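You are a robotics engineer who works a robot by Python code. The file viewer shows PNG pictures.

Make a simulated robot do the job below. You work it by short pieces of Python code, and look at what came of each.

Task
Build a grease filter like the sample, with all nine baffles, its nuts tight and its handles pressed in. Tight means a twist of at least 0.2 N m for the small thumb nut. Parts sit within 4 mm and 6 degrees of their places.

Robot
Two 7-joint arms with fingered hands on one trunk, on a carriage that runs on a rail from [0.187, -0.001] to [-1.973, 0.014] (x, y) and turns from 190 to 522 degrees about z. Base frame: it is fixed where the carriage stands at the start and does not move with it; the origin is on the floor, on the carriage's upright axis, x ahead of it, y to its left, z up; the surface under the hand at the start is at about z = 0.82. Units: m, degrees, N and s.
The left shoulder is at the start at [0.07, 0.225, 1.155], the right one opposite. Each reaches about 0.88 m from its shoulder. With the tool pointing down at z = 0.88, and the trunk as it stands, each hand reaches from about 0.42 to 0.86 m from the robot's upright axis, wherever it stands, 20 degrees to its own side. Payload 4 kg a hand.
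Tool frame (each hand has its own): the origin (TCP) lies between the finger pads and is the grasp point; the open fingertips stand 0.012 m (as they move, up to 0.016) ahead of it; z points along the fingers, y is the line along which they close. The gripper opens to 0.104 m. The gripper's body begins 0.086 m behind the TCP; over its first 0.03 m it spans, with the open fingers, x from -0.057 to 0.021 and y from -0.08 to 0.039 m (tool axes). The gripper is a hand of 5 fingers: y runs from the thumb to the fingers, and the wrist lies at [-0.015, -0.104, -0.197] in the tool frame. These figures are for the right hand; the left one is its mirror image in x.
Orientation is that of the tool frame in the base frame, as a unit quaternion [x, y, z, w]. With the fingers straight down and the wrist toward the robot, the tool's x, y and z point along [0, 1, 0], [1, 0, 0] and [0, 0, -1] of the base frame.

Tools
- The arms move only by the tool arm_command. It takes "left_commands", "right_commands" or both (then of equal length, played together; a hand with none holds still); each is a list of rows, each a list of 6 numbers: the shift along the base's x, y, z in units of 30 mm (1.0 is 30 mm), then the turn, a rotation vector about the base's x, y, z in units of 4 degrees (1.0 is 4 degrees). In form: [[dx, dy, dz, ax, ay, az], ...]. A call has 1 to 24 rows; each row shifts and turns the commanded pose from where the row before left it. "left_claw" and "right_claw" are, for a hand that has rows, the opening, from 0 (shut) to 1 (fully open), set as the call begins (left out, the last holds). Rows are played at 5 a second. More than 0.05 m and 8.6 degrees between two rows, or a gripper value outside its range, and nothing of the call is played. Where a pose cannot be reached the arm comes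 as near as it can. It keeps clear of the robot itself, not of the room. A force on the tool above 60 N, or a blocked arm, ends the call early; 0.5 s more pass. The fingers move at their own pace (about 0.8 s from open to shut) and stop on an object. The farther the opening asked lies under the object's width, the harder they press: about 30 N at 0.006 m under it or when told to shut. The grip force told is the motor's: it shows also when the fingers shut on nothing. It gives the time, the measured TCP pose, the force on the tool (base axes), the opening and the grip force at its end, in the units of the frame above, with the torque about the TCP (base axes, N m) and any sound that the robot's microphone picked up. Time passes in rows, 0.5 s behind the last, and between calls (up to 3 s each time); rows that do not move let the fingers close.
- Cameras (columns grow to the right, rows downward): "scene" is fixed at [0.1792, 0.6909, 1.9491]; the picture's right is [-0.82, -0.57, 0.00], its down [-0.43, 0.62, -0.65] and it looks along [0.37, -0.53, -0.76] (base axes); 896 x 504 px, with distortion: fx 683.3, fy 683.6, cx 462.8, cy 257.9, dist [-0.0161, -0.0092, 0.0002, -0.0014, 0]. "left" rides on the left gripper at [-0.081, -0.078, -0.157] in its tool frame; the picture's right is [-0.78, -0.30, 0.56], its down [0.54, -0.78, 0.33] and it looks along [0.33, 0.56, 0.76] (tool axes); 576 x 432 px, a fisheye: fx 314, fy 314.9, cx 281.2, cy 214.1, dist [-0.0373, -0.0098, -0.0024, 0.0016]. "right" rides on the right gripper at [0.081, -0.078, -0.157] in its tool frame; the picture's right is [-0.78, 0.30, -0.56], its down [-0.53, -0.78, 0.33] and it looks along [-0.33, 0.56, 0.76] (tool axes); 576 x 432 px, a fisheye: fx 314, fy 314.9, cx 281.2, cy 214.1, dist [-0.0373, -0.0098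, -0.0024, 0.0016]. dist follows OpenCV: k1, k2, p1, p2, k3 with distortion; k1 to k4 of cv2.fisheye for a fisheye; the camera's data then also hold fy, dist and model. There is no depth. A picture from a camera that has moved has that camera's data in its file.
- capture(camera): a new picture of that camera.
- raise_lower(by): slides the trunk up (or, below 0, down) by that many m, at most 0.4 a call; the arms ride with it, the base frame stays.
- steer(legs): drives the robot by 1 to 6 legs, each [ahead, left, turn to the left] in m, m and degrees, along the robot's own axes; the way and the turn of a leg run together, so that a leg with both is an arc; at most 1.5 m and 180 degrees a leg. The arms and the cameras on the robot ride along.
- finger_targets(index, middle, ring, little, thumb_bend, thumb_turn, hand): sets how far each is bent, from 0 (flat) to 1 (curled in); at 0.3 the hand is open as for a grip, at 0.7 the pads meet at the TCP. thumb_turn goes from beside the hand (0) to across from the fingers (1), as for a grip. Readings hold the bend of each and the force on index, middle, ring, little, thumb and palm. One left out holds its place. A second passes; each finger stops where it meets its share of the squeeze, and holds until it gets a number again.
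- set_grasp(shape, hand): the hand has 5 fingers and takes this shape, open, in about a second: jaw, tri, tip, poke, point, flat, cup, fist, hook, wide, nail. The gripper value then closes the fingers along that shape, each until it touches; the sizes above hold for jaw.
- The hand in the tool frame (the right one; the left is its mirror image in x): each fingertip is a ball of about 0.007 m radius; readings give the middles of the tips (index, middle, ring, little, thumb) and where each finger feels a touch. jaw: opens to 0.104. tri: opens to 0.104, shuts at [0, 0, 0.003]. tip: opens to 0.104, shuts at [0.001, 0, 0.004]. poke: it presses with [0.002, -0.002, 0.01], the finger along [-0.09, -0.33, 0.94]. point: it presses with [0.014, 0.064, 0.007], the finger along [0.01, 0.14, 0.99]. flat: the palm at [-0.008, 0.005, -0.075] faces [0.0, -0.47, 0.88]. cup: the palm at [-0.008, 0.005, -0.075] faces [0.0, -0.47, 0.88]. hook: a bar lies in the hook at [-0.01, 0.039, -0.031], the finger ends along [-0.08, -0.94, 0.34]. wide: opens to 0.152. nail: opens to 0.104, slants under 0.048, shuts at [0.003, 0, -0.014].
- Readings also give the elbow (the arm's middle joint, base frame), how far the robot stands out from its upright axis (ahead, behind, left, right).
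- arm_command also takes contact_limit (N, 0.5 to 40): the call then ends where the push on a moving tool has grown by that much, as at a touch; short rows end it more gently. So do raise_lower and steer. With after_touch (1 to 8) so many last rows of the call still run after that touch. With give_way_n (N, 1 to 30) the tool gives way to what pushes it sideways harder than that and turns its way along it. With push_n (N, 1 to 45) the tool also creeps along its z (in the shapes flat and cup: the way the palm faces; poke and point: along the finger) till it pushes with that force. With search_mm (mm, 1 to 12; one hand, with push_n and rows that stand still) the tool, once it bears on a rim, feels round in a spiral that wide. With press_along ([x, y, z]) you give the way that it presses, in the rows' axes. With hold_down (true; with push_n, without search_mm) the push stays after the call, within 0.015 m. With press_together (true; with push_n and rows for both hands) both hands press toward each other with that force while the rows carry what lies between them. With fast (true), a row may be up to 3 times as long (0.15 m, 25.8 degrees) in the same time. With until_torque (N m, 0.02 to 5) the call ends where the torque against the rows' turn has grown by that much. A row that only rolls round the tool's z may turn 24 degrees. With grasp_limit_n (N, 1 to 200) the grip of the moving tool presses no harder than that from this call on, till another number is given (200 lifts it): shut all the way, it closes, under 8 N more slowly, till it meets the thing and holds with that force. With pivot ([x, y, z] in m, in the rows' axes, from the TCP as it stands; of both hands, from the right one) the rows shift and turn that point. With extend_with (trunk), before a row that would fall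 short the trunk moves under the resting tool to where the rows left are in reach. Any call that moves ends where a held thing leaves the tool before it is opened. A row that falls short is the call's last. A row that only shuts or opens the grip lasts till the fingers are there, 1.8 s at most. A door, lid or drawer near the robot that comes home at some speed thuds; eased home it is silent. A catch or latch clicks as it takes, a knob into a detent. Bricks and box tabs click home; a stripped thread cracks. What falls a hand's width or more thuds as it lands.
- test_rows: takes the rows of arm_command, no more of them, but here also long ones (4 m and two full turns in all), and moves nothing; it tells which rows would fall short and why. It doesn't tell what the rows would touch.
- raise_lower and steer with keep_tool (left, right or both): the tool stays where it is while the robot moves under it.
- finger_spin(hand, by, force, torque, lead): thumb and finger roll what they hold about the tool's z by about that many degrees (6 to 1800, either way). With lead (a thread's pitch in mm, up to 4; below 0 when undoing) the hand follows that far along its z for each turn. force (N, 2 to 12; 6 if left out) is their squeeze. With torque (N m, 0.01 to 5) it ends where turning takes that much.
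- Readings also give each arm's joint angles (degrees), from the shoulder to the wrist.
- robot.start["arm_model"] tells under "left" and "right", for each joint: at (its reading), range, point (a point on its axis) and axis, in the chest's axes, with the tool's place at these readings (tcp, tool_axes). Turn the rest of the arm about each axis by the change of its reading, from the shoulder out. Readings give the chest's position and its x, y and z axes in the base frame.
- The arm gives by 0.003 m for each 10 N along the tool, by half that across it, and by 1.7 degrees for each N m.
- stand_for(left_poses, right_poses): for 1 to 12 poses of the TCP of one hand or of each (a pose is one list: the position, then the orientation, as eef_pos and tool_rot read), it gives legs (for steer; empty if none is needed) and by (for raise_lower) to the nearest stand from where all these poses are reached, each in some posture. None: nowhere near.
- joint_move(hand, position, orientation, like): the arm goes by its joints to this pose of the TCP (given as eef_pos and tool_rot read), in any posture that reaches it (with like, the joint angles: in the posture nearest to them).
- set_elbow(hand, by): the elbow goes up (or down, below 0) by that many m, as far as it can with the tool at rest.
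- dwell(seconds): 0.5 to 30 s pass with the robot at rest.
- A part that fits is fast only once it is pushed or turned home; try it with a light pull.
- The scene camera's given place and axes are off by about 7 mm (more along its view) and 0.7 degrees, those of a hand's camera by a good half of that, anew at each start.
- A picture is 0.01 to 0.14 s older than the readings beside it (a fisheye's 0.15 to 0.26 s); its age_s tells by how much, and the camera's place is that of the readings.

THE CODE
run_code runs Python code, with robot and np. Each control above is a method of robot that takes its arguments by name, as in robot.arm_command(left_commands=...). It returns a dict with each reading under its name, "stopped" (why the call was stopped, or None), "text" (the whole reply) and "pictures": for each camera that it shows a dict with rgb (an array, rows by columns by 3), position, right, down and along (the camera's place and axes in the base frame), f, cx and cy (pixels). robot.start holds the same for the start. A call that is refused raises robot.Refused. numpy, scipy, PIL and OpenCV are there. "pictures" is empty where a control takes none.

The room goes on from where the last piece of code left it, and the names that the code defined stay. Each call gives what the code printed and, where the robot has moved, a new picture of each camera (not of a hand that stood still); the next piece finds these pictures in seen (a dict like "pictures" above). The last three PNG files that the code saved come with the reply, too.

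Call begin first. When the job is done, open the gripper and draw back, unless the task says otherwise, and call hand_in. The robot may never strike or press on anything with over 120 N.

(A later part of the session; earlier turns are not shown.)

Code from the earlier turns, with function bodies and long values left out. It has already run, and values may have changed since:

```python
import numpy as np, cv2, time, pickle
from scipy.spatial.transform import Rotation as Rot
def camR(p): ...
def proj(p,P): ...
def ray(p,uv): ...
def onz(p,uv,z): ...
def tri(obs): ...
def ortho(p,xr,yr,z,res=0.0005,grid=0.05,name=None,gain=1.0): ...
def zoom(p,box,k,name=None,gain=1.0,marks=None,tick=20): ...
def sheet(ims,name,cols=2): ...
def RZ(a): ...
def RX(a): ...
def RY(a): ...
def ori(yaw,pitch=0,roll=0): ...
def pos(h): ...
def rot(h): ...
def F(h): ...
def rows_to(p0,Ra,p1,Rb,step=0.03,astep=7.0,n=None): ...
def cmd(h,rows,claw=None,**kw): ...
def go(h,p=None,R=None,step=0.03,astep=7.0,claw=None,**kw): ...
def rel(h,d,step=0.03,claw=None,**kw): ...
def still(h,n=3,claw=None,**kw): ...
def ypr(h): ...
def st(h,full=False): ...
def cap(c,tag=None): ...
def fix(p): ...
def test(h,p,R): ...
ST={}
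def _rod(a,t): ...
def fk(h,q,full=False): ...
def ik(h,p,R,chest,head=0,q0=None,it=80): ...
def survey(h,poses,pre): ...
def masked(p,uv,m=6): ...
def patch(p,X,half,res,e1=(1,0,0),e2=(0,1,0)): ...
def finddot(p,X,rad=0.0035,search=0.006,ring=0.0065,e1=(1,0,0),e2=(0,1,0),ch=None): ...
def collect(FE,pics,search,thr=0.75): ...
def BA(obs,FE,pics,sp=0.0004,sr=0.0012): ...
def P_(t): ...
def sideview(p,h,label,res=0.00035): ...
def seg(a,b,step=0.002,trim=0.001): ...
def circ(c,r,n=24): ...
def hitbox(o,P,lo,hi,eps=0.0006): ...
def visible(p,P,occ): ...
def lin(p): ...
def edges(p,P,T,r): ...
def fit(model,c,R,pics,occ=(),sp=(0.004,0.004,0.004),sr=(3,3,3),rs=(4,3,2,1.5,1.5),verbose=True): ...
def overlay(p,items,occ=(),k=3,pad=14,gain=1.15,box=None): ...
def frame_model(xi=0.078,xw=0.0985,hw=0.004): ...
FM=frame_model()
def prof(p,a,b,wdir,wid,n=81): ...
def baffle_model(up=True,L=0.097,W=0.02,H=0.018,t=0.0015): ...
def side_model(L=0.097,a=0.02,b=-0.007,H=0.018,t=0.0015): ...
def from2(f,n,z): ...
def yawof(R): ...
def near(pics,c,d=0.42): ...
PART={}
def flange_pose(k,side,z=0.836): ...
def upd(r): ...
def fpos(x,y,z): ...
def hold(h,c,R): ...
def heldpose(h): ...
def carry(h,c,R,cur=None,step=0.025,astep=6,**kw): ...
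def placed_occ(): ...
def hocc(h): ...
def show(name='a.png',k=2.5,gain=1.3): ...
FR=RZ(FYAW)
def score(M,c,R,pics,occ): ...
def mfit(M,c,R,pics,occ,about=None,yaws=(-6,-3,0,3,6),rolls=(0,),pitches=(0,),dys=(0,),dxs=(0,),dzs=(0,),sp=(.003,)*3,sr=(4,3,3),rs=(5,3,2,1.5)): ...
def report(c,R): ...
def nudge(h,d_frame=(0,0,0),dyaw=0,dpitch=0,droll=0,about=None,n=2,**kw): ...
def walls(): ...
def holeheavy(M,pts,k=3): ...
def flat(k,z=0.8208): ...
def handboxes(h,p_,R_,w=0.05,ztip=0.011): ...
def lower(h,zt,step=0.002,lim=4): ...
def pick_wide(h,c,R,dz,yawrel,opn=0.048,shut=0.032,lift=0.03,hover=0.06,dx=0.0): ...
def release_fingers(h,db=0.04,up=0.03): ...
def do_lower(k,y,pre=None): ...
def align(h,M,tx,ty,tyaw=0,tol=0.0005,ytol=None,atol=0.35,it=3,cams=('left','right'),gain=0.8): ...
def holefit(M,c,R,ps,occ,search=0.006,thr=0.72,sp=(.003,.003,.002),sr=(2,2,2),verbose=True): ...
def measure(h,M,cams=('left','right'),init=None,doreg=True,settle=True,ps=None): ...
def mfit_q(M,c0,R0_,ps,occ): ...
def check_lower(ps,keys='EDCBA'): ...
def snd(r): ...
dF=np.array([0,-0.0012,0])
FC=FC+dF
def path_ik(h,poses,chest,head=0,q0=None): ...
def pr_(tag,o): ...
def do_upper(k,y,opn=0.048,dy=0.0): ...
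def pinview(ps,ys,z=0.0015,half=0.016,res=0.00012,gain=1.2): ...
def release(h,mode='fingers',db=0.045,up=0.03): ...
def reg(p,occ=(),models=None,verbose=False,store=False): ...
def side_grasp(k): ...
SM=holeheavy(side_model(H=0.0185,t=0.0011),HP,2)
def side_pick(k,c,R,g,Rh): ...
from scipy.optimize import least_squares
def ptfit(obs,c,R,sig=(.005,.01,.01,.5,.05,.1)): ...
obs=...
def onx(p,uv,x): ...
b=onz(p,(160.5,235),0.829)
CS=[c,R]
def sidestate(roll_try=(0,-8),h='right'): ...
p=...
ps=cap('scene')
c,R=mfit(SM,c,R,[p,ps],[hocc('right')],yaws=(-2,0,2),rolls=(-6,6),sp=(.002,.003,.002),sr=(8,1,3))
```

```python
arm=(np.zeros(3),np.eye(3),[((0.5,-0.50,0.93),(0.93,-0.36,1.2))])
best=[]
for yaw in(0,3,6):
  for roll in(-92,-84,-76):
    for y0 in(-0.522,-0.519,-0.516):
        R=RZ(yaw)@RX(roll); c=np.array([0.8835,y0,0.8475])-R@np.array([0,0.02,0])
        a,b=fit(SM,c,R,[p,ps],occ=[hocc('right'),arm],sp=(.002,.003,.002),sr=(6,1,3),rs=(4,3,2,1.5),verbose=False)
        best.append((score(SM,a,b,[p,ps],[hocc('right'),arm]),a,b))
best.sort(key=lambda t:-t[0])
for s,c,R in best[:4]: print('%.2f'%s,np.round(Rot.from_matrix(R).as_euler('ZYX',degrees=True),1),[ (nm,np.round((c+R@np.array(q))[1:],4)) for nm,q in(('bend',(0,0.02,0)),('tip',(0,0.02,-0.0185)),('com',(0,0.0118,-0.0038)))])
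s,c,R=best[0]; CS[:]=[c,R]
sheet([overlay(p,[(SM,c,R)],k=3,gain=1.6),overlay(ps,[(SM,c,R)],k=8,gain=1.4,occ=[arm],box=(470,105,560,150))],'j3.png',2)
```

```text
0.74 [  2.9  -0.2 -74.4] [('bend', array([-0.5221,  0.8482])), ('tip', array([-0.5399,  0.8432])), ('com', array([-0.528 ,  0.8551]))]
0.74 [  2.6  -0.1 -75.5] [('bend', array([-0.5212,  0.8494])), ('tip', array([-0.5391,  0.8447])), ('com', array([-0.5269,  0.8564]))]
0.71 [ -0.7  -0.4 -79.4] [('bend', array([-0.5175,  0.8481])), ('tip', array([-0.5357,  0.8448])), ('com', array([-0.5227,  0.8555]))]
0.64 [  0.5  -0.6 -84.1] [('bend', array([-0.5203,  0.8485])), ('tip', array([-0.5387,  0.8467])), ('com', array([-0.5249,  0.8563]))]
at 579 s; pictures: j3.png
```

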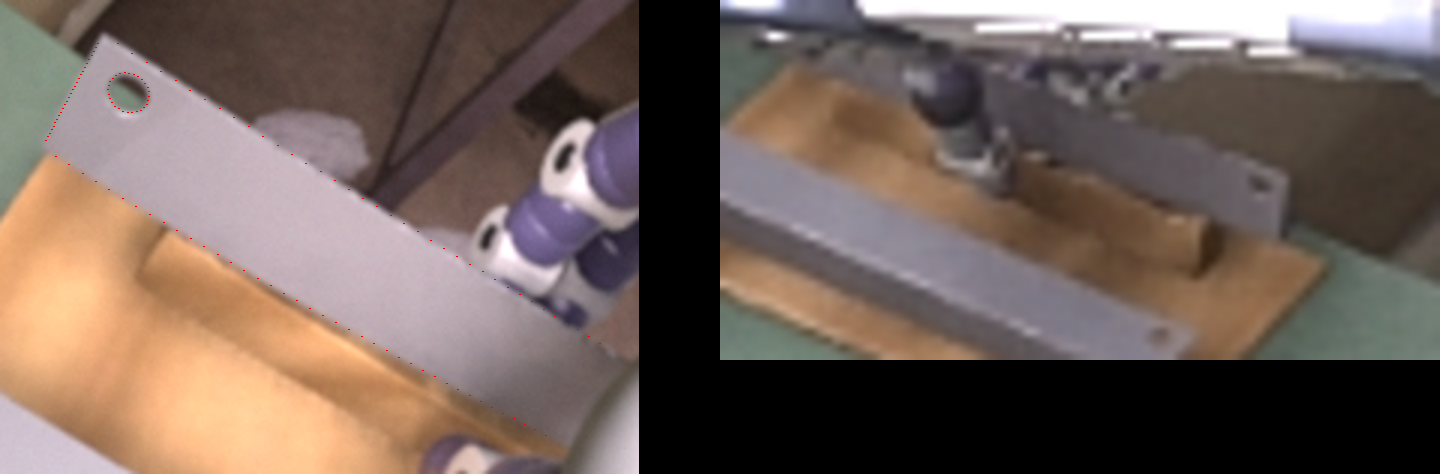

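```python
for i in range(5):
    f=sum(ST['right_finger forces'][:2])
    cmd('right',[[0,(0.0006 if i<2 else 0.0)/0.03,0.0007/0.03,0,0,0],[0]*6,[0]*6]); p=sidestate((0,-7,-14))
    if sum(ST['right_finger forces'][:2])<0.3: break
ps=cap('scene')
sheet([overlay(p,[(SM,)+tuple(CS)],k=3,gain=1.6),overlay(ps,[(SM,)+tuple(CS)],k=8,gain=1.4,box=(470,105,560,150))],'j4.png',2)
```

```text
ypr [  2.6   0.5 -86.6] s 0.52 bend [-0.5215  0.8446] tip [-0.54    0.8435] com [-0.5258  0.8526] | tcp [-0.5196  0.8531] [0.4, 2.7] 0.0 [array([-0.536 ,  0.8473]), array([-0.5368,  0.847 ])]
ypr [  2.5   0.4 -86.9] s 0.43 bend [-0.5219  0.845 ] tip [-0.5404  0.844 ] com [-0.5262  0.853 ] | tcp [-0.5195  0.8535] [1.1, 1.3] 0.0 [array([-0.5356,  0.8479]), array([-0.5368,  0.8465])]
ypr [  2.6   0.3 -87.1] s 0.50 bend [-0.5212  0.8452] tip [-0.5396  0.8442] com [-0.5254  0.8532] | tcp [-0.5199  0.8538] [0.5, 1.6] 0.0 [array([-0.5356,  0.8474]), array([-0.5364,  0.8474])]
ypr [  2.9   0.4 -87.2] s 0.47 bend [-0.5202  0.8443] tip [-0.5386  0.8435] com [-0.5244  0.8524] | tcp [-0.5198  0.8553] [0.1, 0.0] 0.0 []
at 587 s; pictures: scene, j4.png
```

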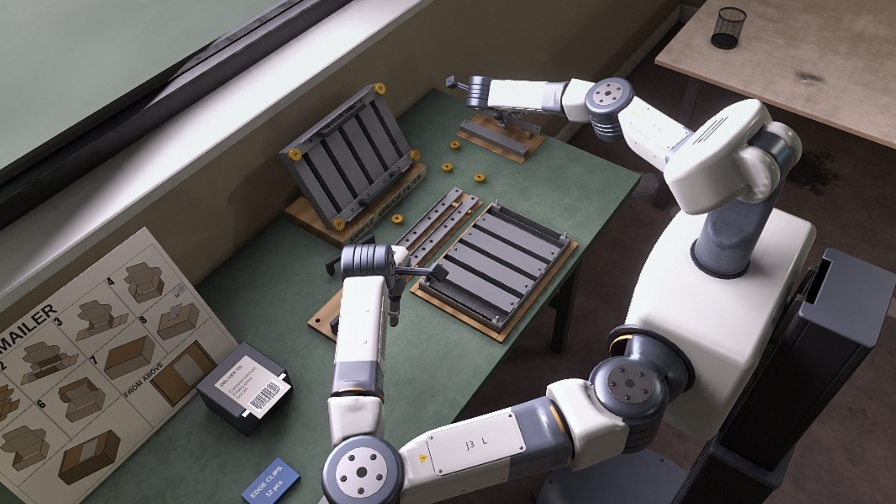

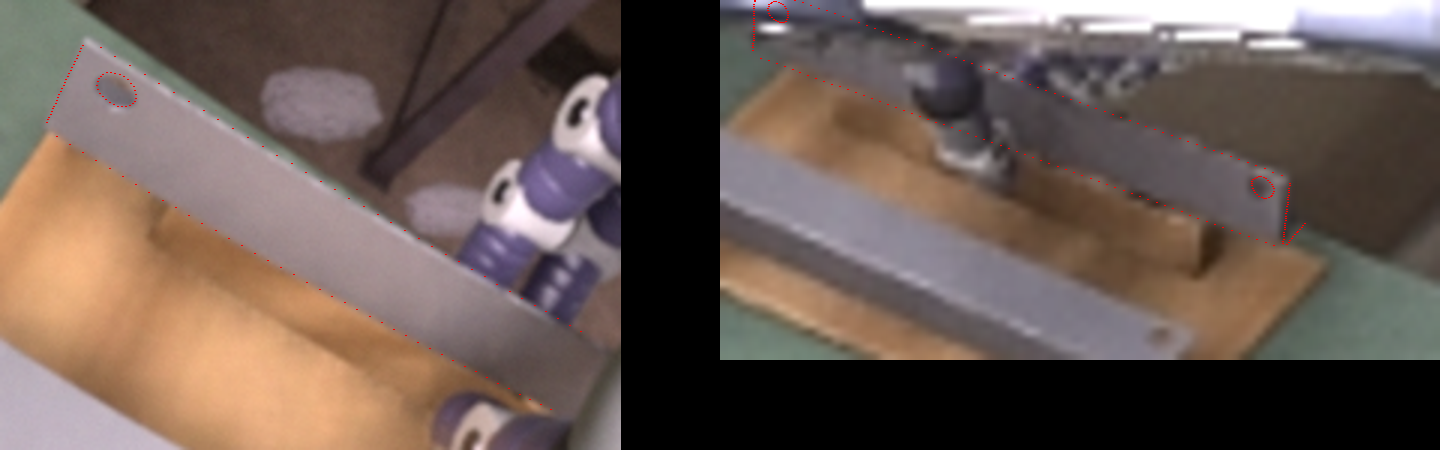

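```python
rel('right',[0,0.0005,0.012],step=0.002); st('right'); rel('right',[0,0,0.06],step=0.008); still('right',2,claw=1.0); p0=cap('right')
go('right',[0.82,-0.52,0.99],ori(-40,10))
A=survey('right',[([0.74,-0.57,0.93],(0,40,0)),([0.86,-0.62,0.95],(25,10,0))],'RD')
R=RZ(2.5)@RX(-90); c=np.array([0.8835,-0.519,0.8465])-R@np.array([0,0.02,0])
c,R=mfit(SM,c,R,A+[p0],[],yaws=(-2,0,2),dys=(-.002,.002),sp=(.002,.003,.002),sr=(4,1,3)); CS[:]=[c,R]
print([ (nm,np.round((c+R@np.array(q)),4)) for nm,q in(('bend',(0,0.02,0)),('tip',(0,0.02,-0.0185)),('com',(0,0.0118,-0.0038)))])
sheet([overlay(q,[(SM,c,R),(SM,)+PART['c1']],k=3.5,gain=1.3,pad=25) for q in A],'l.png',2)
```

```text
right pos [ 0.8796 -0.5185  0.866 ] ypr [-90.2  11.7  -0.2] F [-0.2, 0.4, -1.0] T [0.03, 0.02, 0.0] w 0.0187 gf 0.1 ff [0.1, 0.0, 0.0, 0.0, 0.1, 0.0]
RD0 [ 0.7384 -0.5688  0.9323] [-0.4 39.6  0.6]
1 right hand would fall short: row 12 (row 12: the arm is stretched; short by 0.008 m and 2.0 degrees; no clear posture reaches the last pose from here; it does with the tool turned by [-10.0, -28.0, -4.0] degrees about the base axes; with extend_with the robot looks for a place from which the rows are in reach)
  fit c [ 0.8839 -0.5179  0.87  ] ypr [  3.54  -1.29 -88.69] n 565 inl 0.57 sd [0.26 0.14 0.33] [0.51 0.22 0.1 ]
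[('bend', array([ 0.8843, -0.5174,  0.8501])), ('tip', array([ 0.8855, -0.5359,  0.8496])), ('com', array([ 0.8844, -0.5214,  0.8582]))]
at 606 s; pictures: scene, right, l.png
```

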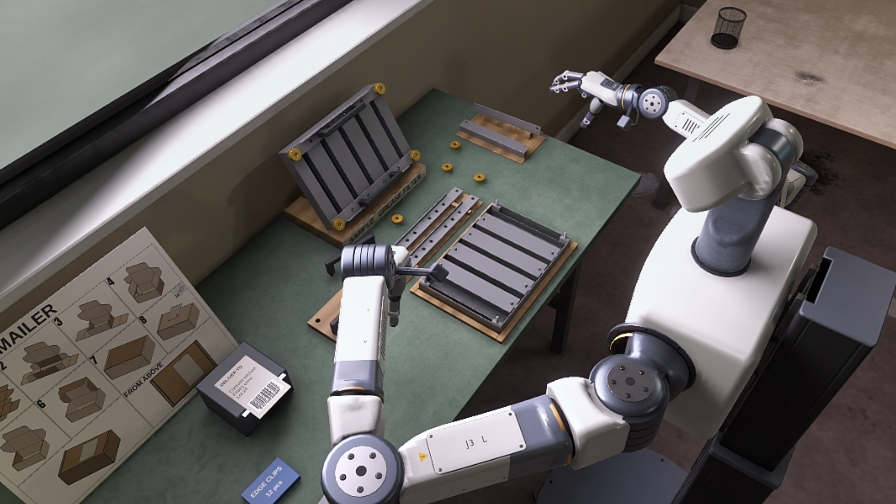

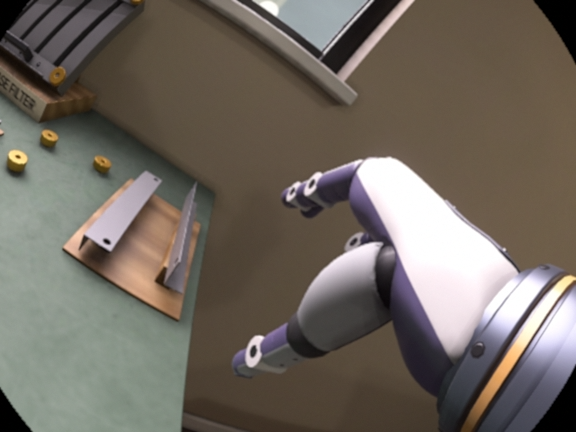

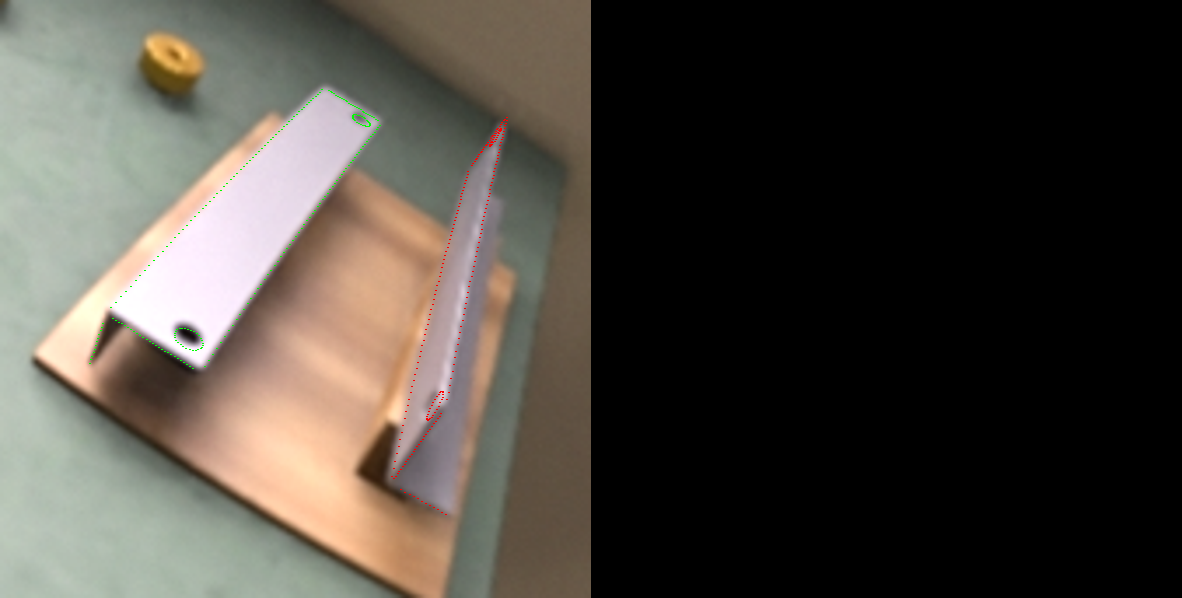

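```python
q=A[0]
print('rib base near corner if board top at', [ (z,np.round(onz(q,(156.5,281.5),z),4)) for z in(0.823,0.825,0.829)])
print('c1 pick, yaw 90')
for head in(15,30,45):
  for cz in(1.05,1.155):
    for tilt in(0,8,15):
        o=ik('right',[0.8825,-0.458,0.851],RY(-tilt)@ori(90,-6),np.array([0.186,0,cz]),head); 
        if o[1]<0.003: pr_('h%d cz%.2f tilt%d'%(head,cz,tilt),o)
print('SL place, yaw -90')
for cx in(0.0,0.1,0.186):
  for head in(-30,0,30,60):
    for cz in(1.155,1.3):
        o=path_ik('right',[([0.655,0.012,0.856],ori(y,-6)) for y in(30,0,-30,-60,-90)],[cx,0,cz],head)[-1]
        if o[1]<0.003: pr_('cx%.2f h%d cz%.2f'%(cx,head,cz),o)
print('left hand at the board, yaw 90 / -90')
for head in(-40,-60,-80):
    for y in(90,-90):
        o=path_ik('left',[([0.8825,-0.46,0.851],ori(head+(y-head)*s,-6)) for s in(0,.3,.6,1)],[0.186,0,1.1],head)[-1]; pr_('h%d y%d'%(head,y),o)
```

```text
rib base near corner if board top at [(0.823, array([ 0.8178, -0.5216,  0.823 ])), (0.825, array([ 0.8152, -0.5212,  0.825 ])), (0.829, array([ 0.8099, -0.5204,  0.829 ]))]
c1 pick, yaw 90
   h15 cz1.05 tilt8 [  82.   57.  -60.   25.   99.  -99. -108.] err 0.000 m 16 [ 0.57 -0.42  1.03]
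   h15 cz1.05 tilt15 [  72.   65.  -50.   41.  101.  -92. -104.] err 0.000 m 23 [ 0.54 -0.45  1.01]
   h15 cz1.16 tilt8 [  71.   50.  -39.   13.   84.  -93. -119.] err 0.000 m 11 [ 0.59 -0.39  1.1 ]
   h15 cz1.16 tilt15 [  56.   59.  -35.   36.   95.  -86. -112.] err 0.000 m 29 [ 0.54 -0.43  1.06]
   h30 cz1.05 tilt0 [  83.   72.  -60.   15.   95. -107. -113.] err 0.000 m 8 [ 0.62 -0.37  1.05]
   h30 cz1.05 tilt8 [  50.   83.  -34.   38.  107.  -98. -106.] err 0.000 m 17 [ 0.57 -0.43  1.03]
   h30 cz1.05 tilt15 [ -11.   84.   27.   49.  108.  -91. -105.] err 0.000 m 24 [ 0.54 -0.45  1.02]
   h30 cz1.16 tilt8 [  29.   75.  -17.   33.  104.  -91. -113.] err 0.000 m 24 [ 0.58 -0.41  1.08]
   h30 cz1.16 tilt15 [   0.   75.   13.   45.  104.  -85. -112.] err 0.000 m 30 [ 0.54 -0.43  1.07]
   h45 cz1.05 tilt0 [ -19.   90.   32.    9.  103. -109. -121.] err 0.001 m 6 [ 0.65 -0.34  1.05]
   h45 cz1.05 tilt8 [ -41.   75.   85.   35.   80. -110. -112.] err 0.000 m 5 [ 0.6  -0.38  1.  ]
   h45 cz1.05 tilt15 [ -43.   69.   89.   46.   82. -106. -110.] err 0.000 m 9 [ 0.57 -0.39  0.97]
   h45 cz1.16 tilt8 [ -33.   72.   61.   30.   90.  -98. -119.] err 0.000 m 17 [ 0.6  -0.37  1.07]
   h45 cz1.16 tilt15 [ -36.   64.   72.   42.   86.  -96. -118.] err 0.000 m 19 [ 0.56 -0.38  1.04]
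SL place, yaw -90
   cx0.00 h0 cz1.16 [  81.  -23.  -92.   13.   61. -101.  125.] err 0.000 m 0 [ 0.37 -0.08  1.11]
   cx0.00 h30 cz1.16 [  95.   36. -114.   77.   88.  -99.  160.] err 0.000 m 12 [ 0.51 -0.18  1.17]
   cx0.00 h30 cz1.30 [  61.   32.  -81.   63.   57. -101.  153.] err 0.000 m 14 [ 0.48 -0.17  1.16]
   cx0.00 h60 cz1.16 [-34. 126. -13. 102. 107. -68. 163.] err 0.000 m 9 [ 0.53 -0.08  1.31]
   cx0.00 h60 cz1.30 [ 48.  -8.  82.  90. -78. -81.  74.] err 0.000 m 15 [0.33 0.18 1.07]
   cx0.10 h0 cz1.16 [  94.   -5. -115.   66.   93.  -98.  159.] err 0.000 m 13 [ 0.51 -0.18  1.17]
   cx0.10 h0 cz1.30 [  64.   -7.  -92.   50.   54. -102.  151.] err 0.000 m 13 [ 0.47 -0.16  1.15]
   cx0.10 h30 cz1.30 [  55.   37.  -79.   87.   57. -108.  170.] err 0.000 m 2 [ 0.57 -0.21  1.14]
   cx0.10 h60 cz1.30 [ 24. -18.  61. 109. -62. -99.  78.] err 0.000 m 5 [0.33 0.12 1.  ]
   cx0.19 h30 cz1.30 [   8.  -21.    5.  102.  -55. -115.   99.] err 0.000 m 0 [ 0.35 -0.02  0.99]
   cx0.19 h60 cz1.30 [   4.  -21.   42.  121.  -52. -111.   89.] err 0.000 m 2 [0.34 0.03 0.98]
left hand at the board, yaw 90 / -90
   h-40 y90 [  84.   -5.  -66.   19.   42. -109.  147.] err 0.142 m 6 [ 0.61 -0.13  1.07]
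   h-40 y-90 [ 82.   4. -70.  20.  88. -61. -40.] err 0.057 m 18 [ 0.65 -0.09  1.06]
   h-60 y90 [  82.   16.  -55.   21.   36. -114.  146.] err 0.075 m 1 [ 0.65 -0.2   1.06]
   h-60 y-90 [ 75.  30. -48.  31.  73. -71. -37.] err 0.000 m 29 [ 0.7  -0.13  1.04]
   h-80 y90 [  86.   32.  -85.    2.   66. -109.  137.] err 0.018 m 0 [ 0.63 -0.3   1.08]
   h-80 y-90 [ 52.  67. -37.  60.  83. -69. -27.] err 0.000 m 46 [ 0.74 -0.1   1.02]
at 606 s; pictures: none, as the robot has not moved
```

```python
go('right',[0.68,-0.50,1.06],ori(50,5)); go('left',[0.66,0.20,1.10],ori(-50))
r=upd(robot.steer(legs=[[0,0,18]])); print(r['stopped'],ST['robot x, y, heading'])
r=upd(robot.raise_lower(by=-0.07)); print(r['stopped'],ST['chest position']); st('left'); st('right',1)
def side_grasp2(c,R,tilt=9,pitch=-8,dz=0.0008):
    Rh=R@RY(-tilt)@ori(90,pitch)
    g=c+R@np.array([0,-0.013,dz])-Rh@np.array([0,-0.0195,0.003]); return g,Rh
c,R=PART['c1']; c=np.r_[c[:2],0.848]; R=RZ(yawof(R))@RX(-3.7)
g,Rh=side_grasp2(c,R); print(g)
print(test('right',g+[0,0,0.07],Rh).split('\n')[0]); print(test('right',g,Rh).split('\n')[0])
```

```text
None [0.1829, -0.0027, 18.0]
None [0.1843, -0.0013, 1.0948]
left pos [0.5771 0.3351 1.0307] ypr [-32.4   0.3  -0. ] F [-0.7, -0.1, -0.8] T [0.01, -0.01, 0.02] w 0.0946 gf 0.1 ff [0.0, 0.1, 0.1, 0.0, 0.0, 0.1]
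right pos [ 0.8103 -0.3267  0.989 ] ypr [67.6  4.9 -0.4] F [0.1, 0.0, -0.4] T [-0.01, 0.05, 0.03] w 0.0981 gf 0.1 ff [0.0, 0.1, 0.0, 0.0, 0.1, 0.0]
   j [-18.4, 100.4, 20.9, 81.4, 134.5, -69.8, -59.8] elbow [0.4614, -0.4978, 1.1531] chest [0.1843, -0.0013, 1.0948] 
   tips [[0.0089, 0.0561, 0.0043], [-0.0085, 0.0583, 0.0048], [-0.0244, -0.0066, -0.0553], [-0.0359, -0.0075, -0.0606], [-0.0003, -0.0591, 0.0018]] [0.32, 0.3, 0.95, 0.96, 0.34, 0.98]
[ 0.88245695 -0.45822694  0.84861741]
every row is in reach
every row is in reach
at 615 s; pictures: scene, right, left
```

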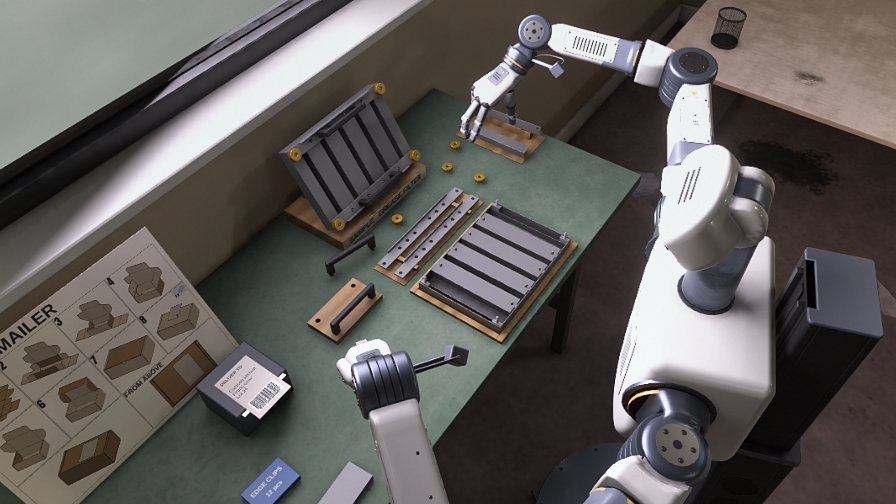

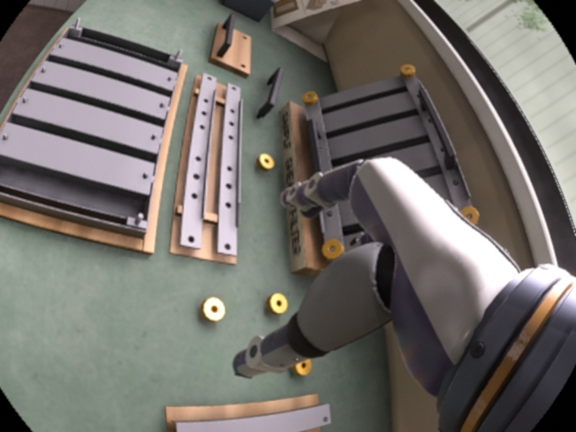

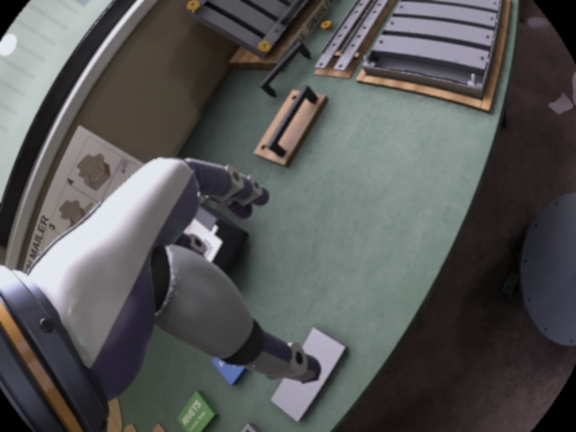

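```python
ps=[]
for d in([0.0,0.05,0.07],[-0.02,-0.02,0.07],[0,0,0.03]):
    go('right',g+d,Rh,claw=0.035/0.104,step=0.02); still('right',2); ps.append(cap('right')); ps[-1]['occ']=hocc('right')
c2,R2=c,R
c2,R2=mfit(SM,c,R,ps,[],yaws=(0,),dxs=(-.0015,0,.0015),dys=(-.001,.001),sp=(.003,.003,.003),sr=(1,.3,1))
for p in ps: fit(SM,c2,R2,[p],occ=[p['occ']],sp=(.002,.002,.0002),sr=(.2,.1,.2),rs=(2,1.5))
st('right',1)
overlay(ps[-1],[(SM,c2,R2)],k=3).save('m.png')
```

```text
fit c [ 0.8825 -0.4647  0.8458] ypr [-0.53 -0.03 -2.25] n 660 inl 0.84 sd [0.09 0.13 0.5 ] [0.79 0.26 0.1 ]
  fit c [ 0.8825 -0.4647  0.8458] ypr [-0.59 -0.03 -2.24] n 209 inl 0.88 sd [0.13 0.16 0.2 ] [0.2  0.1  0.12]
  fit c [ 0.8825 -0.4645  0.8458] ypr [-0.6  -0.02 -2.23] n 187 inl 0.94 sd [0.15 0.23 0.2 ] [0.2  0.1  0.16]
  fit c [ 0.8824 -0.4651  0.8458] ypr [-0.56 -0.03 -2.23] n 187 inl 0.89 sd [0.12 0.21 0.2 ] [0.2  0.1  0.15]
right pos [ 0.8824 -0.4589  0.8806] ypr [ 88.5 -11.6  -9.1] F [0.7, -0.6, 0.0] T [-0.01, 0.0, -0.01] w 0.0356 gf 0.0 ff [0.0, 0.1, 0.0, 0.0, 0.0, 0.1]
   j [-65.2, 117.1, 33.7, 39.9, 150.9, -77.7, -112.2] elbow [0.5609, -0.4298, 1.1466] chest [0.1847, -0.0012, 1.0947] 
   tips [[0.0082, 0.0248, 0.0045], [-0.0091, 0.0252, 0.0046], [-0.0247, -0.0067, -0.0558], [-0.0367, -0.0079, -0.0621], [-0.0004, -0.0251, 0.003]] [0.57, 0.56, 0.95, 0.96, 0.57, 1.0]
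at 623 s; pictures: scene, right, m.png
```

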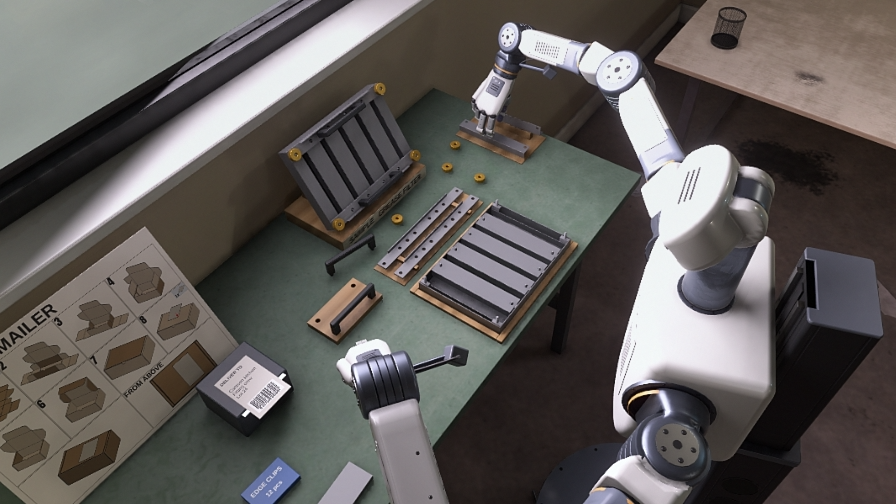

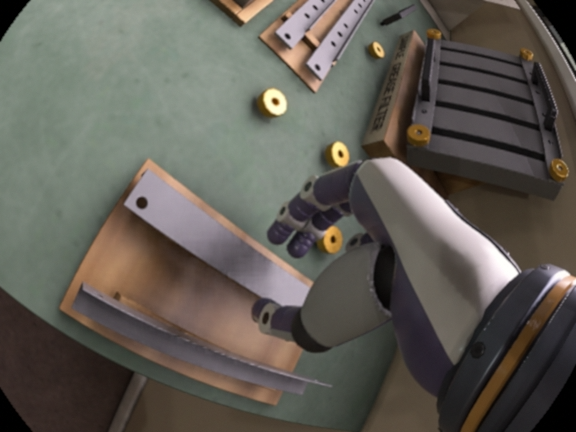

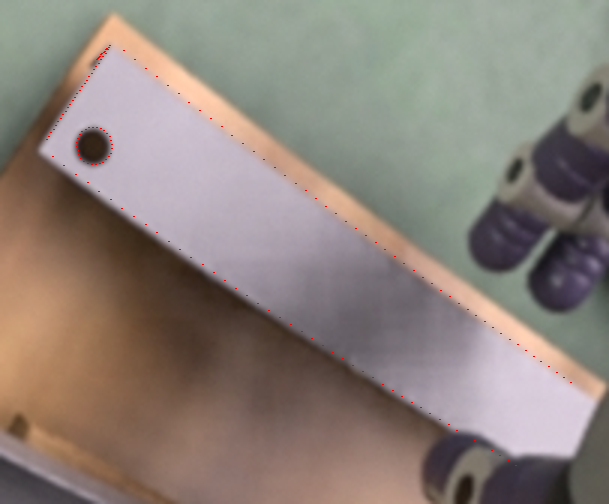

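```python
go('right',g+[0,0.05,0.035],Rh,step=0.02); still('right',2); ps.append(cap('right')); ps[-1]['occ']=hocc('right')
go('right',g+[0,0.04,0.05],Rh,step=0.02); still('right',2); ps.append(cap('right')); ps[-1]['occ']=hocc('right')
for p in ps:
    a,b,o=holefit(SM,c,R,[p],[],sp=(.004,.004,.004),sr=(.1,.1,1))
    print(np.round(a,4),np.round(yawof(b),2))
    if len(o)==2: fit(SM,a,b,[p],sp=(.003,.003,.003),sr=(1,.1,1),rs=(1.5,1.5))
```

```text
holes [('r', -0.088, 0.99)] res 0.00
[ 0.8823 -0.4643  0.848 ] -0.38
  holes [('r', -0.088, 0.99)] res 0.00
[ 0.8821 -0.4647  0.848 ] -0.35
  holes [('r', -0.088, 1.0)] res 0.00
[ 0.8823 -0.4652  0.8479] -0.3
  holes [('r', 0.088, 0.98), ('r', -0.088, 0.99)] res 0.01
[ 0.8827 -0.4654  0.8476] -0.45
  fit c [ 0.8828 -0.4656  0.8473] ypr [-0.44  0.   -3.54] n 325 inl 0.90 sd [0.13 0.11 0.31] [0.89 0.1  0.08]
  holes [('r', -0.088, 0.99)] res 0.00
[ 0.8823 -0.465   0.848 ] -0.32
at 628 s; pictures: scene, right
```

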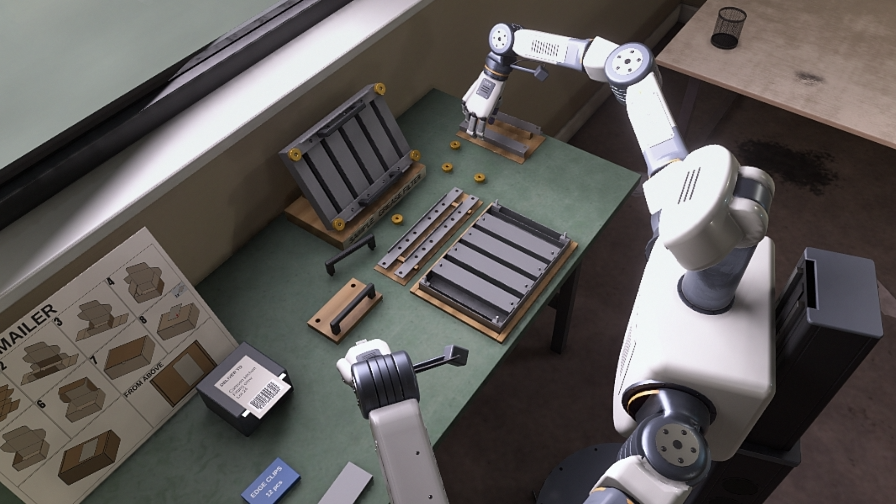

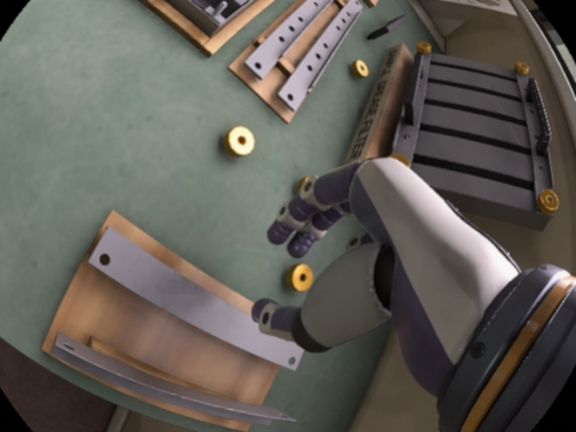

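```python
def avgpos(h,n=4):
    P=[]
    for i in range(n):
        cmd(h,[[0,0,0,0,0,0.05*(-1)**i]]); P.append(pos(h))
    P=np.array(P); return P.mean(0),P.std(0)
c=np.array([0.8825,-0.465,0.8475]); R=RZ(-0.4)@RX(-3.7); g,Rh=side_grasp2(c,R)
go('right',g+[0,0,0.03],Rh,step=0.02); go('right',g+[0,0,0.012],Rh,step=0.006); 
m,s=avgpos('right'); print(np.round(m-g,4),np.round(s,4))
rel('right',g-m,step=0.002,contact_limit=3); m,s=avgpos('right'); print(np.round(m-g,4),np.round(s,4)); st('right')
if abs(m[2]-g[2])<0.001 and abs(m[1]-g[1])<0.0015:
    still('right',8,claw=0.0195/0.104,grasp_limit_n=3); st('right',1); print(ST.get('right_touch'))
    p=cap('right'); a,b=mfit(SM,c,R,[p],[hocc('right')],yaws=(0,),rolls=(-6,0,6),dys=(-.002,0,.002),sp=(.002,.003,.001),sr=(6,.5,2)); overlay(p,[(SM,a,b)],k=3,box=(90,130,350,380)).save('m2.png')
```

```text
[-0.001   0.0004  0.0102] [0.0001 0.0002 0.    ]
[ 0.0009 -0.0009  0.0014] [0.0004 0.0005 0.0004]
right pos [ 0.883  -0.4596  0.8492] ypr [ 88.5 -11.6  -9.3] F [-0.1, 0.3, -0.1] T [0.01, -0.03, -0.04] w 0.0356 gf 0.1 ff [0.1, 0.0, 0.1, 0.0, 0.0, 0.0]
at 639 s; pictures: scene, right
```

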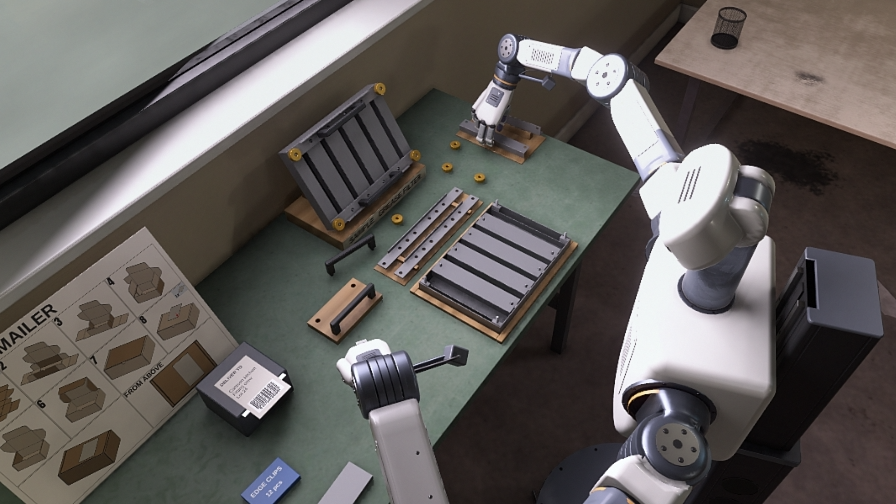

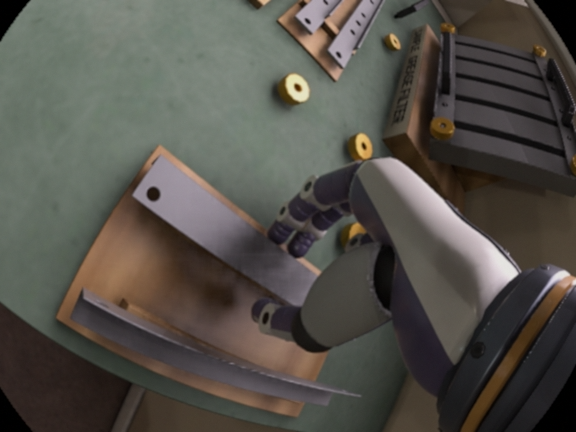

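```python
rel('right',[-0.0004,0.0005,-0.0009]); still('right',1); st('right'); print(np.round(pos('right')-g,4))
still('right',10,claw=0.0195/0.104,grasp_limit_n=3); st('right',1); print(ST.get('right_touch'))
p=cap('right'); a,b=mfit(SM,c,R,[p],[hocc('right')],yaws=(0,),rolls=(-6,0,6),dys=(-.002,0,.002),sp=(.002,.003,.001),sr=(6,.5,2)); overlay(p,[(SM,a,b)],k=3,box=(90,130,350,380)).save('m2.png')
```

```text
right pos [ 0.8834 -0.4584  0.8479] ypr [ 88.5 -11.6  -9.3] F [-0.5, -0.4, -0.7] T [0.02, 0.01, 0.01] w 0.0356 gf 0.1 ff [0.0, 0.1, 0.0, 0.0, 0.0, 0.0]
[ 0.0009 -0.0002 -0.0002]
right pos [ 0.8834 -0.4583  0.8479] ypr [ 88.6 -11.6  -9.2] F [-0.4, 0.1, -0.2] T [-0.02, 0.0, -0.01] w 0.0263 gf 3.3 ff [0.8, 2.0, 0.0, 0.1, 2.2, 0.1]
   j [-67.6, 120.1, 23.2, 39.0, 163.5, -73.7, -117.7] elbow [0.5729, -0.4176, 1.1457] chest [0.1853, -0.0011, 1.0953] 
   tips [[0.0079, 0.02, 0.0042], [-0.0079, 0.0196, 0.0049], [-0.0251, -0.0069, -0.0613], [-0.0369, -0.0076, -0.0654], [0.0001, -0.0202, 0.0034]] [0.6, 0.6, 0.99, 0.99, 0.59, 1.0]
[[0.008, 0.0132, 0.0037], [-0.0089, 0.0144, 0.0043], None, None, [0.0009, -0.0142, 0.0019]]
  fit c [ 0.8825 -0.4657  0.8472] ypr [-1.38  0.03 -6.46] n 178 inl 0.82 sd [0.14 0.44 0.94] [1.49 0.46 0.28]
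at 645 s; pictures: scene, right, m2.png
```

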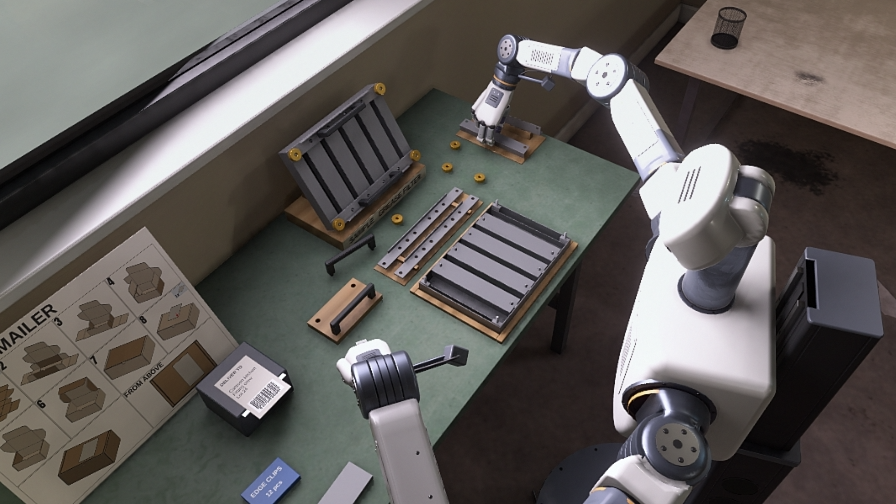

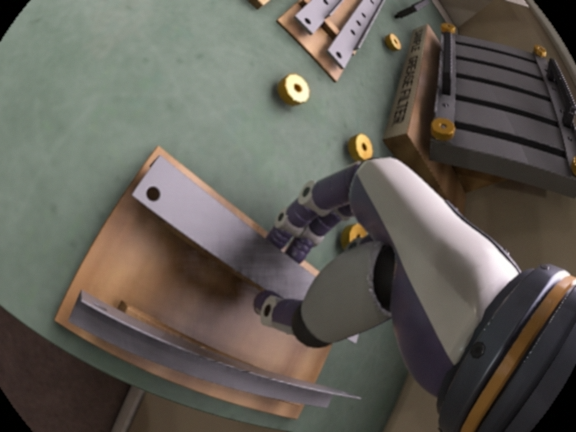

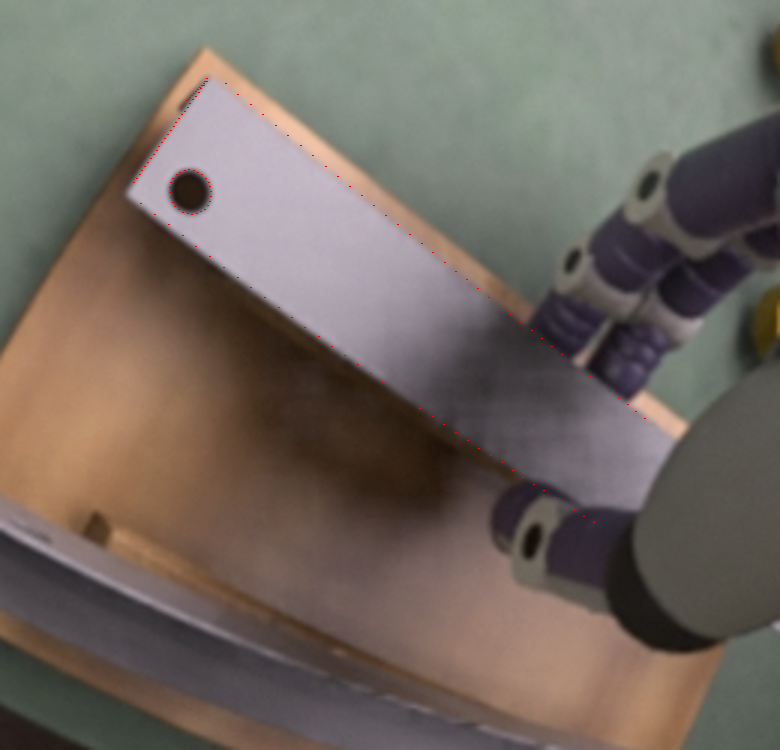

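```python
still('right',6,claw=0.0195/0.104,grasp_limit_n=6); st('right'); print(ST.get('right_touch'))
hold('right',a,b)
if ST['right_finger forces'][4]>2:
    rel('right',[0,0,0.006],step=0.0012); st('right'); print(ST.get('right_touch'))
    if ST['right_finger forces'][4]>2:
        rel('right',[0,0.003,0.026],step=0.003); st('right',1); print(ST.get('right_touch'))
        measure('right',SM,cams=('right',),doreg=False); show('m3.png',k=3)
```

```text
right pos [ 0.8834 -0.4584  0.848 ] ypr [ 88.6 -11.6  -9.2] F [0.8, -0.8, -0.2] T [-0.01, 0.03, 0.01] w 0.0244 gf 6.3 ff [2.2, 2.6, 0.1, 0.0, 4.8, 0.0]
[[0.0087, 0.014, 0.0039], [-0.0087, 0.0138, 0.0046], None, None, [0.0006, -0.0143, 0.0026]]
right pos [ 0.8834 -0.4588  0.8541] ypr [ 88.6 -11.6  -9.2] F [0.4, 0.4, -0.7] T [-0.01, -0.01, 0.01] w 0.0243 gf 5.8 ff [2.3, 2.3, 0.0, 0.0, 4.6, 0.1]
[[0.0091, 0.0136, 0.0042], [-0.009, 0.0134, 0.0052], None, None, [0.0009, -0.0133, 0.0019]]
right pos [ 0.8832 -0.4552  0.8809] ypr [ 88.5 -11.6  -9.3] F [-0.3, 0.2, -0.1] T [-0.01, 0.02, 0.02] w 0.0239 gf 5.8 ff [2.3, 2.4, 0.0, 0.0, 4.5, 0.1]
   j [-64.2, 117.8, 30.5, 40.5, 153.5, -76.7, -112.7] elbow [0.5609, -0.4251, 1.1526] chest [0.1838, -0.0013, 1.0978] 
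   tips [[0.0082, 0.0194, 0.0038], [-0.0087, 0.0194, 0.0037], [-0.0257, -0.0035, -0.0658], [-0.0369, -0.006, -0.071], [0.0001, -0.0203, 0.0031]] [0.61, 0.6, 1.0, 1.0, 0.61, 1.0]
[[0.0078, 0.0145, 0.0046], [-0.009, 0.0139, 0.005], None, None, [-0.0002, -0.0146, 0.0027]]
  fit c [ 0.8828 -0.4627  0.8816] ypr [-1.76 -0.63 -7.99] n 178 inl 0.79 sd [0.22 0.65 2.21] [1.66 0.85 0.3 ]
  in frame (mm) x 230.3 y -344.8 z 31.3 yaw,pitch,roll [-1.36 -0.63 -7.99]
at 653 s; pictures: scene, right, m3.png
```

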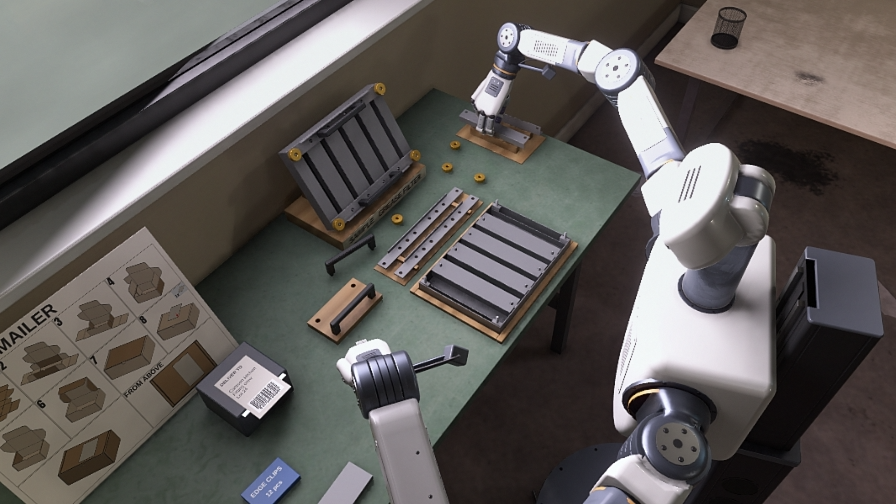

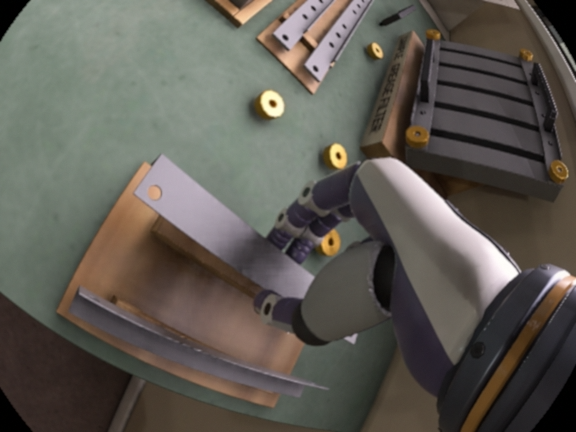

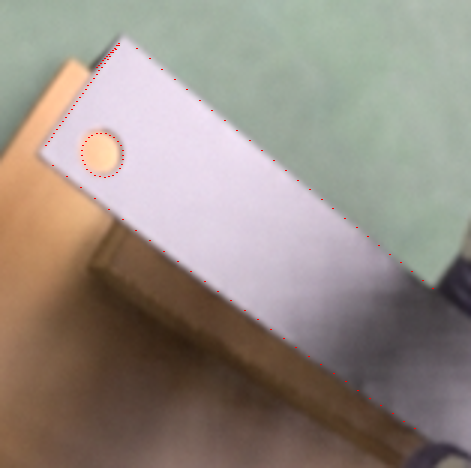

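```python
E2=[seg((s*0.100,-0.138,0),(s*0.100,0.138,0),0.006) for s in(-1,1)]+[seg((-0.098,s*0.142,0),(0.098,s*0.142,0),0.005) for s in(-1,1)]
FM0=FM; FMW=dict(E=np.vstack(E2),B=FM['B'][:-4])
for t in('R3','R4','LA4','LA5'):
    print(t,end=''); fit(FMW,FC-dF,FR,[P_(t)],sp=(.002,.002,1e-5),sr=(.01,.01,.3),rs=(2,1.5))
print(FC-dF)
tgt=fpos(0,-0.135,0.06)
c,R=heldpose('right'); D=FR@R.T
print(test('right',tgt+D@(pos('right')-c),D@rot('right')).split('\n')[0])
print(test('left',[0.70,-0.07,0.98],ori(-55)).split('\n')[0])
rel('right',[0,0.01,0.03],step=0.006)
carry('right',np.array([0.68,-0.36,0.90]),FR,step=0.012,astep=2); st('right',1)
go('left',[0.70,-0.07,0.98],ori(-55)); still('left',2); st('left',1)
pl=cap('left'); zoom(pl,(290,40,520,200),5,'n.png',gain=1.3,marks=[fpos(x,-0.135,z) for x in(-.088,.088) for z in(0,0.02)])
```

```text
R3  fit c [ 0.6537 -0.1165  0.8503] ypr [-0.28  0.   -0.  ] n 99 inl 0.74 sd [0.35 0.25 0.01] [0.01 0.01 0.17]
R4  fit c [ 0.6547 -0.1159  0.8503] ypr [-0.4  0.  -0. ] n 133 inl 0.69 sd [0.25 0.27 0.01] [0.01 0.01 0.16]
LA4  fit c [ 0.6539 -0.1138  0.8503] ypr [-0.4  0.   0. ] n 126 inl 0.56 sd [0.24 0.3  0.01] [0.01 0.01 0.16]
LA5  fit c [ 0.6543 -0.1145  0.8503] ypr [-0.48  0.    0.  ] n 154 inl 0.68 sd [0.22 0.22 0.01] [0.01 0.01 0.13]
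[ 0.6548709  -0.11507004  0.85026561]
every row is in reach
every row is in reach
right pos [ 0.6814 -0.3499  0.9008] ypr [89.7 -3.7 -8.4] F [-0.4, -0.1, -1.5] T [0.02, 0.02, 0.02] w 0.0243 gf 5.8 ff [2.5, 2.5, 0.1, 0.0, 5.2, 0.1]
   j [-18.5, 63.2, 44.9, 106.8, 100.3, -99.8, -67.3] elbow [0.388, -0.4985, 0.9556] chest [0.1841, -0.0011, 1.0936] 
   tips [[0.0082, 0.0194, 0.0038], [-0.0087, 0.0194, 0.0037], [-0.0257, -0.0035, -0.0658], [-0.0369, -0.006, -0.071], [-0.001, -0.02, 0.003]] [0.61, 0.6, 1.0, 1.0, 0.61, 1.0]
left pos [ 0.7007 -0.0702  0.9811] ypr [-54.8   0.1  -0. ] F [0.0, 0.4, -0.1] T [-0.01, -0.04, 0.04] w 0.0946 gf 0.1 ff [0.0, 0.1, 0.0, 0.0, 0.0, 0.0]
   j [97.8, -1.9, -84.9, 82.5, 88.7, -59.6, 14.1] elbow [0.511, 0.3112, 1.1421] chest [0.1838, -0.0009, 1.0958] 
   tips [[-0.0085, 0.058, 0.0025], [0.0081, 0.0587, 0.0043], [0.0247, -0.0073, -0.055], [0.0358, -0.0079, -0.0621], [-0.001, -0.0606, 0.0011]] [0.31, 0.3, 0.95, 0.96, 0.34, 0.97]
at 665 s; pictures: scene, right, left, n.png
```

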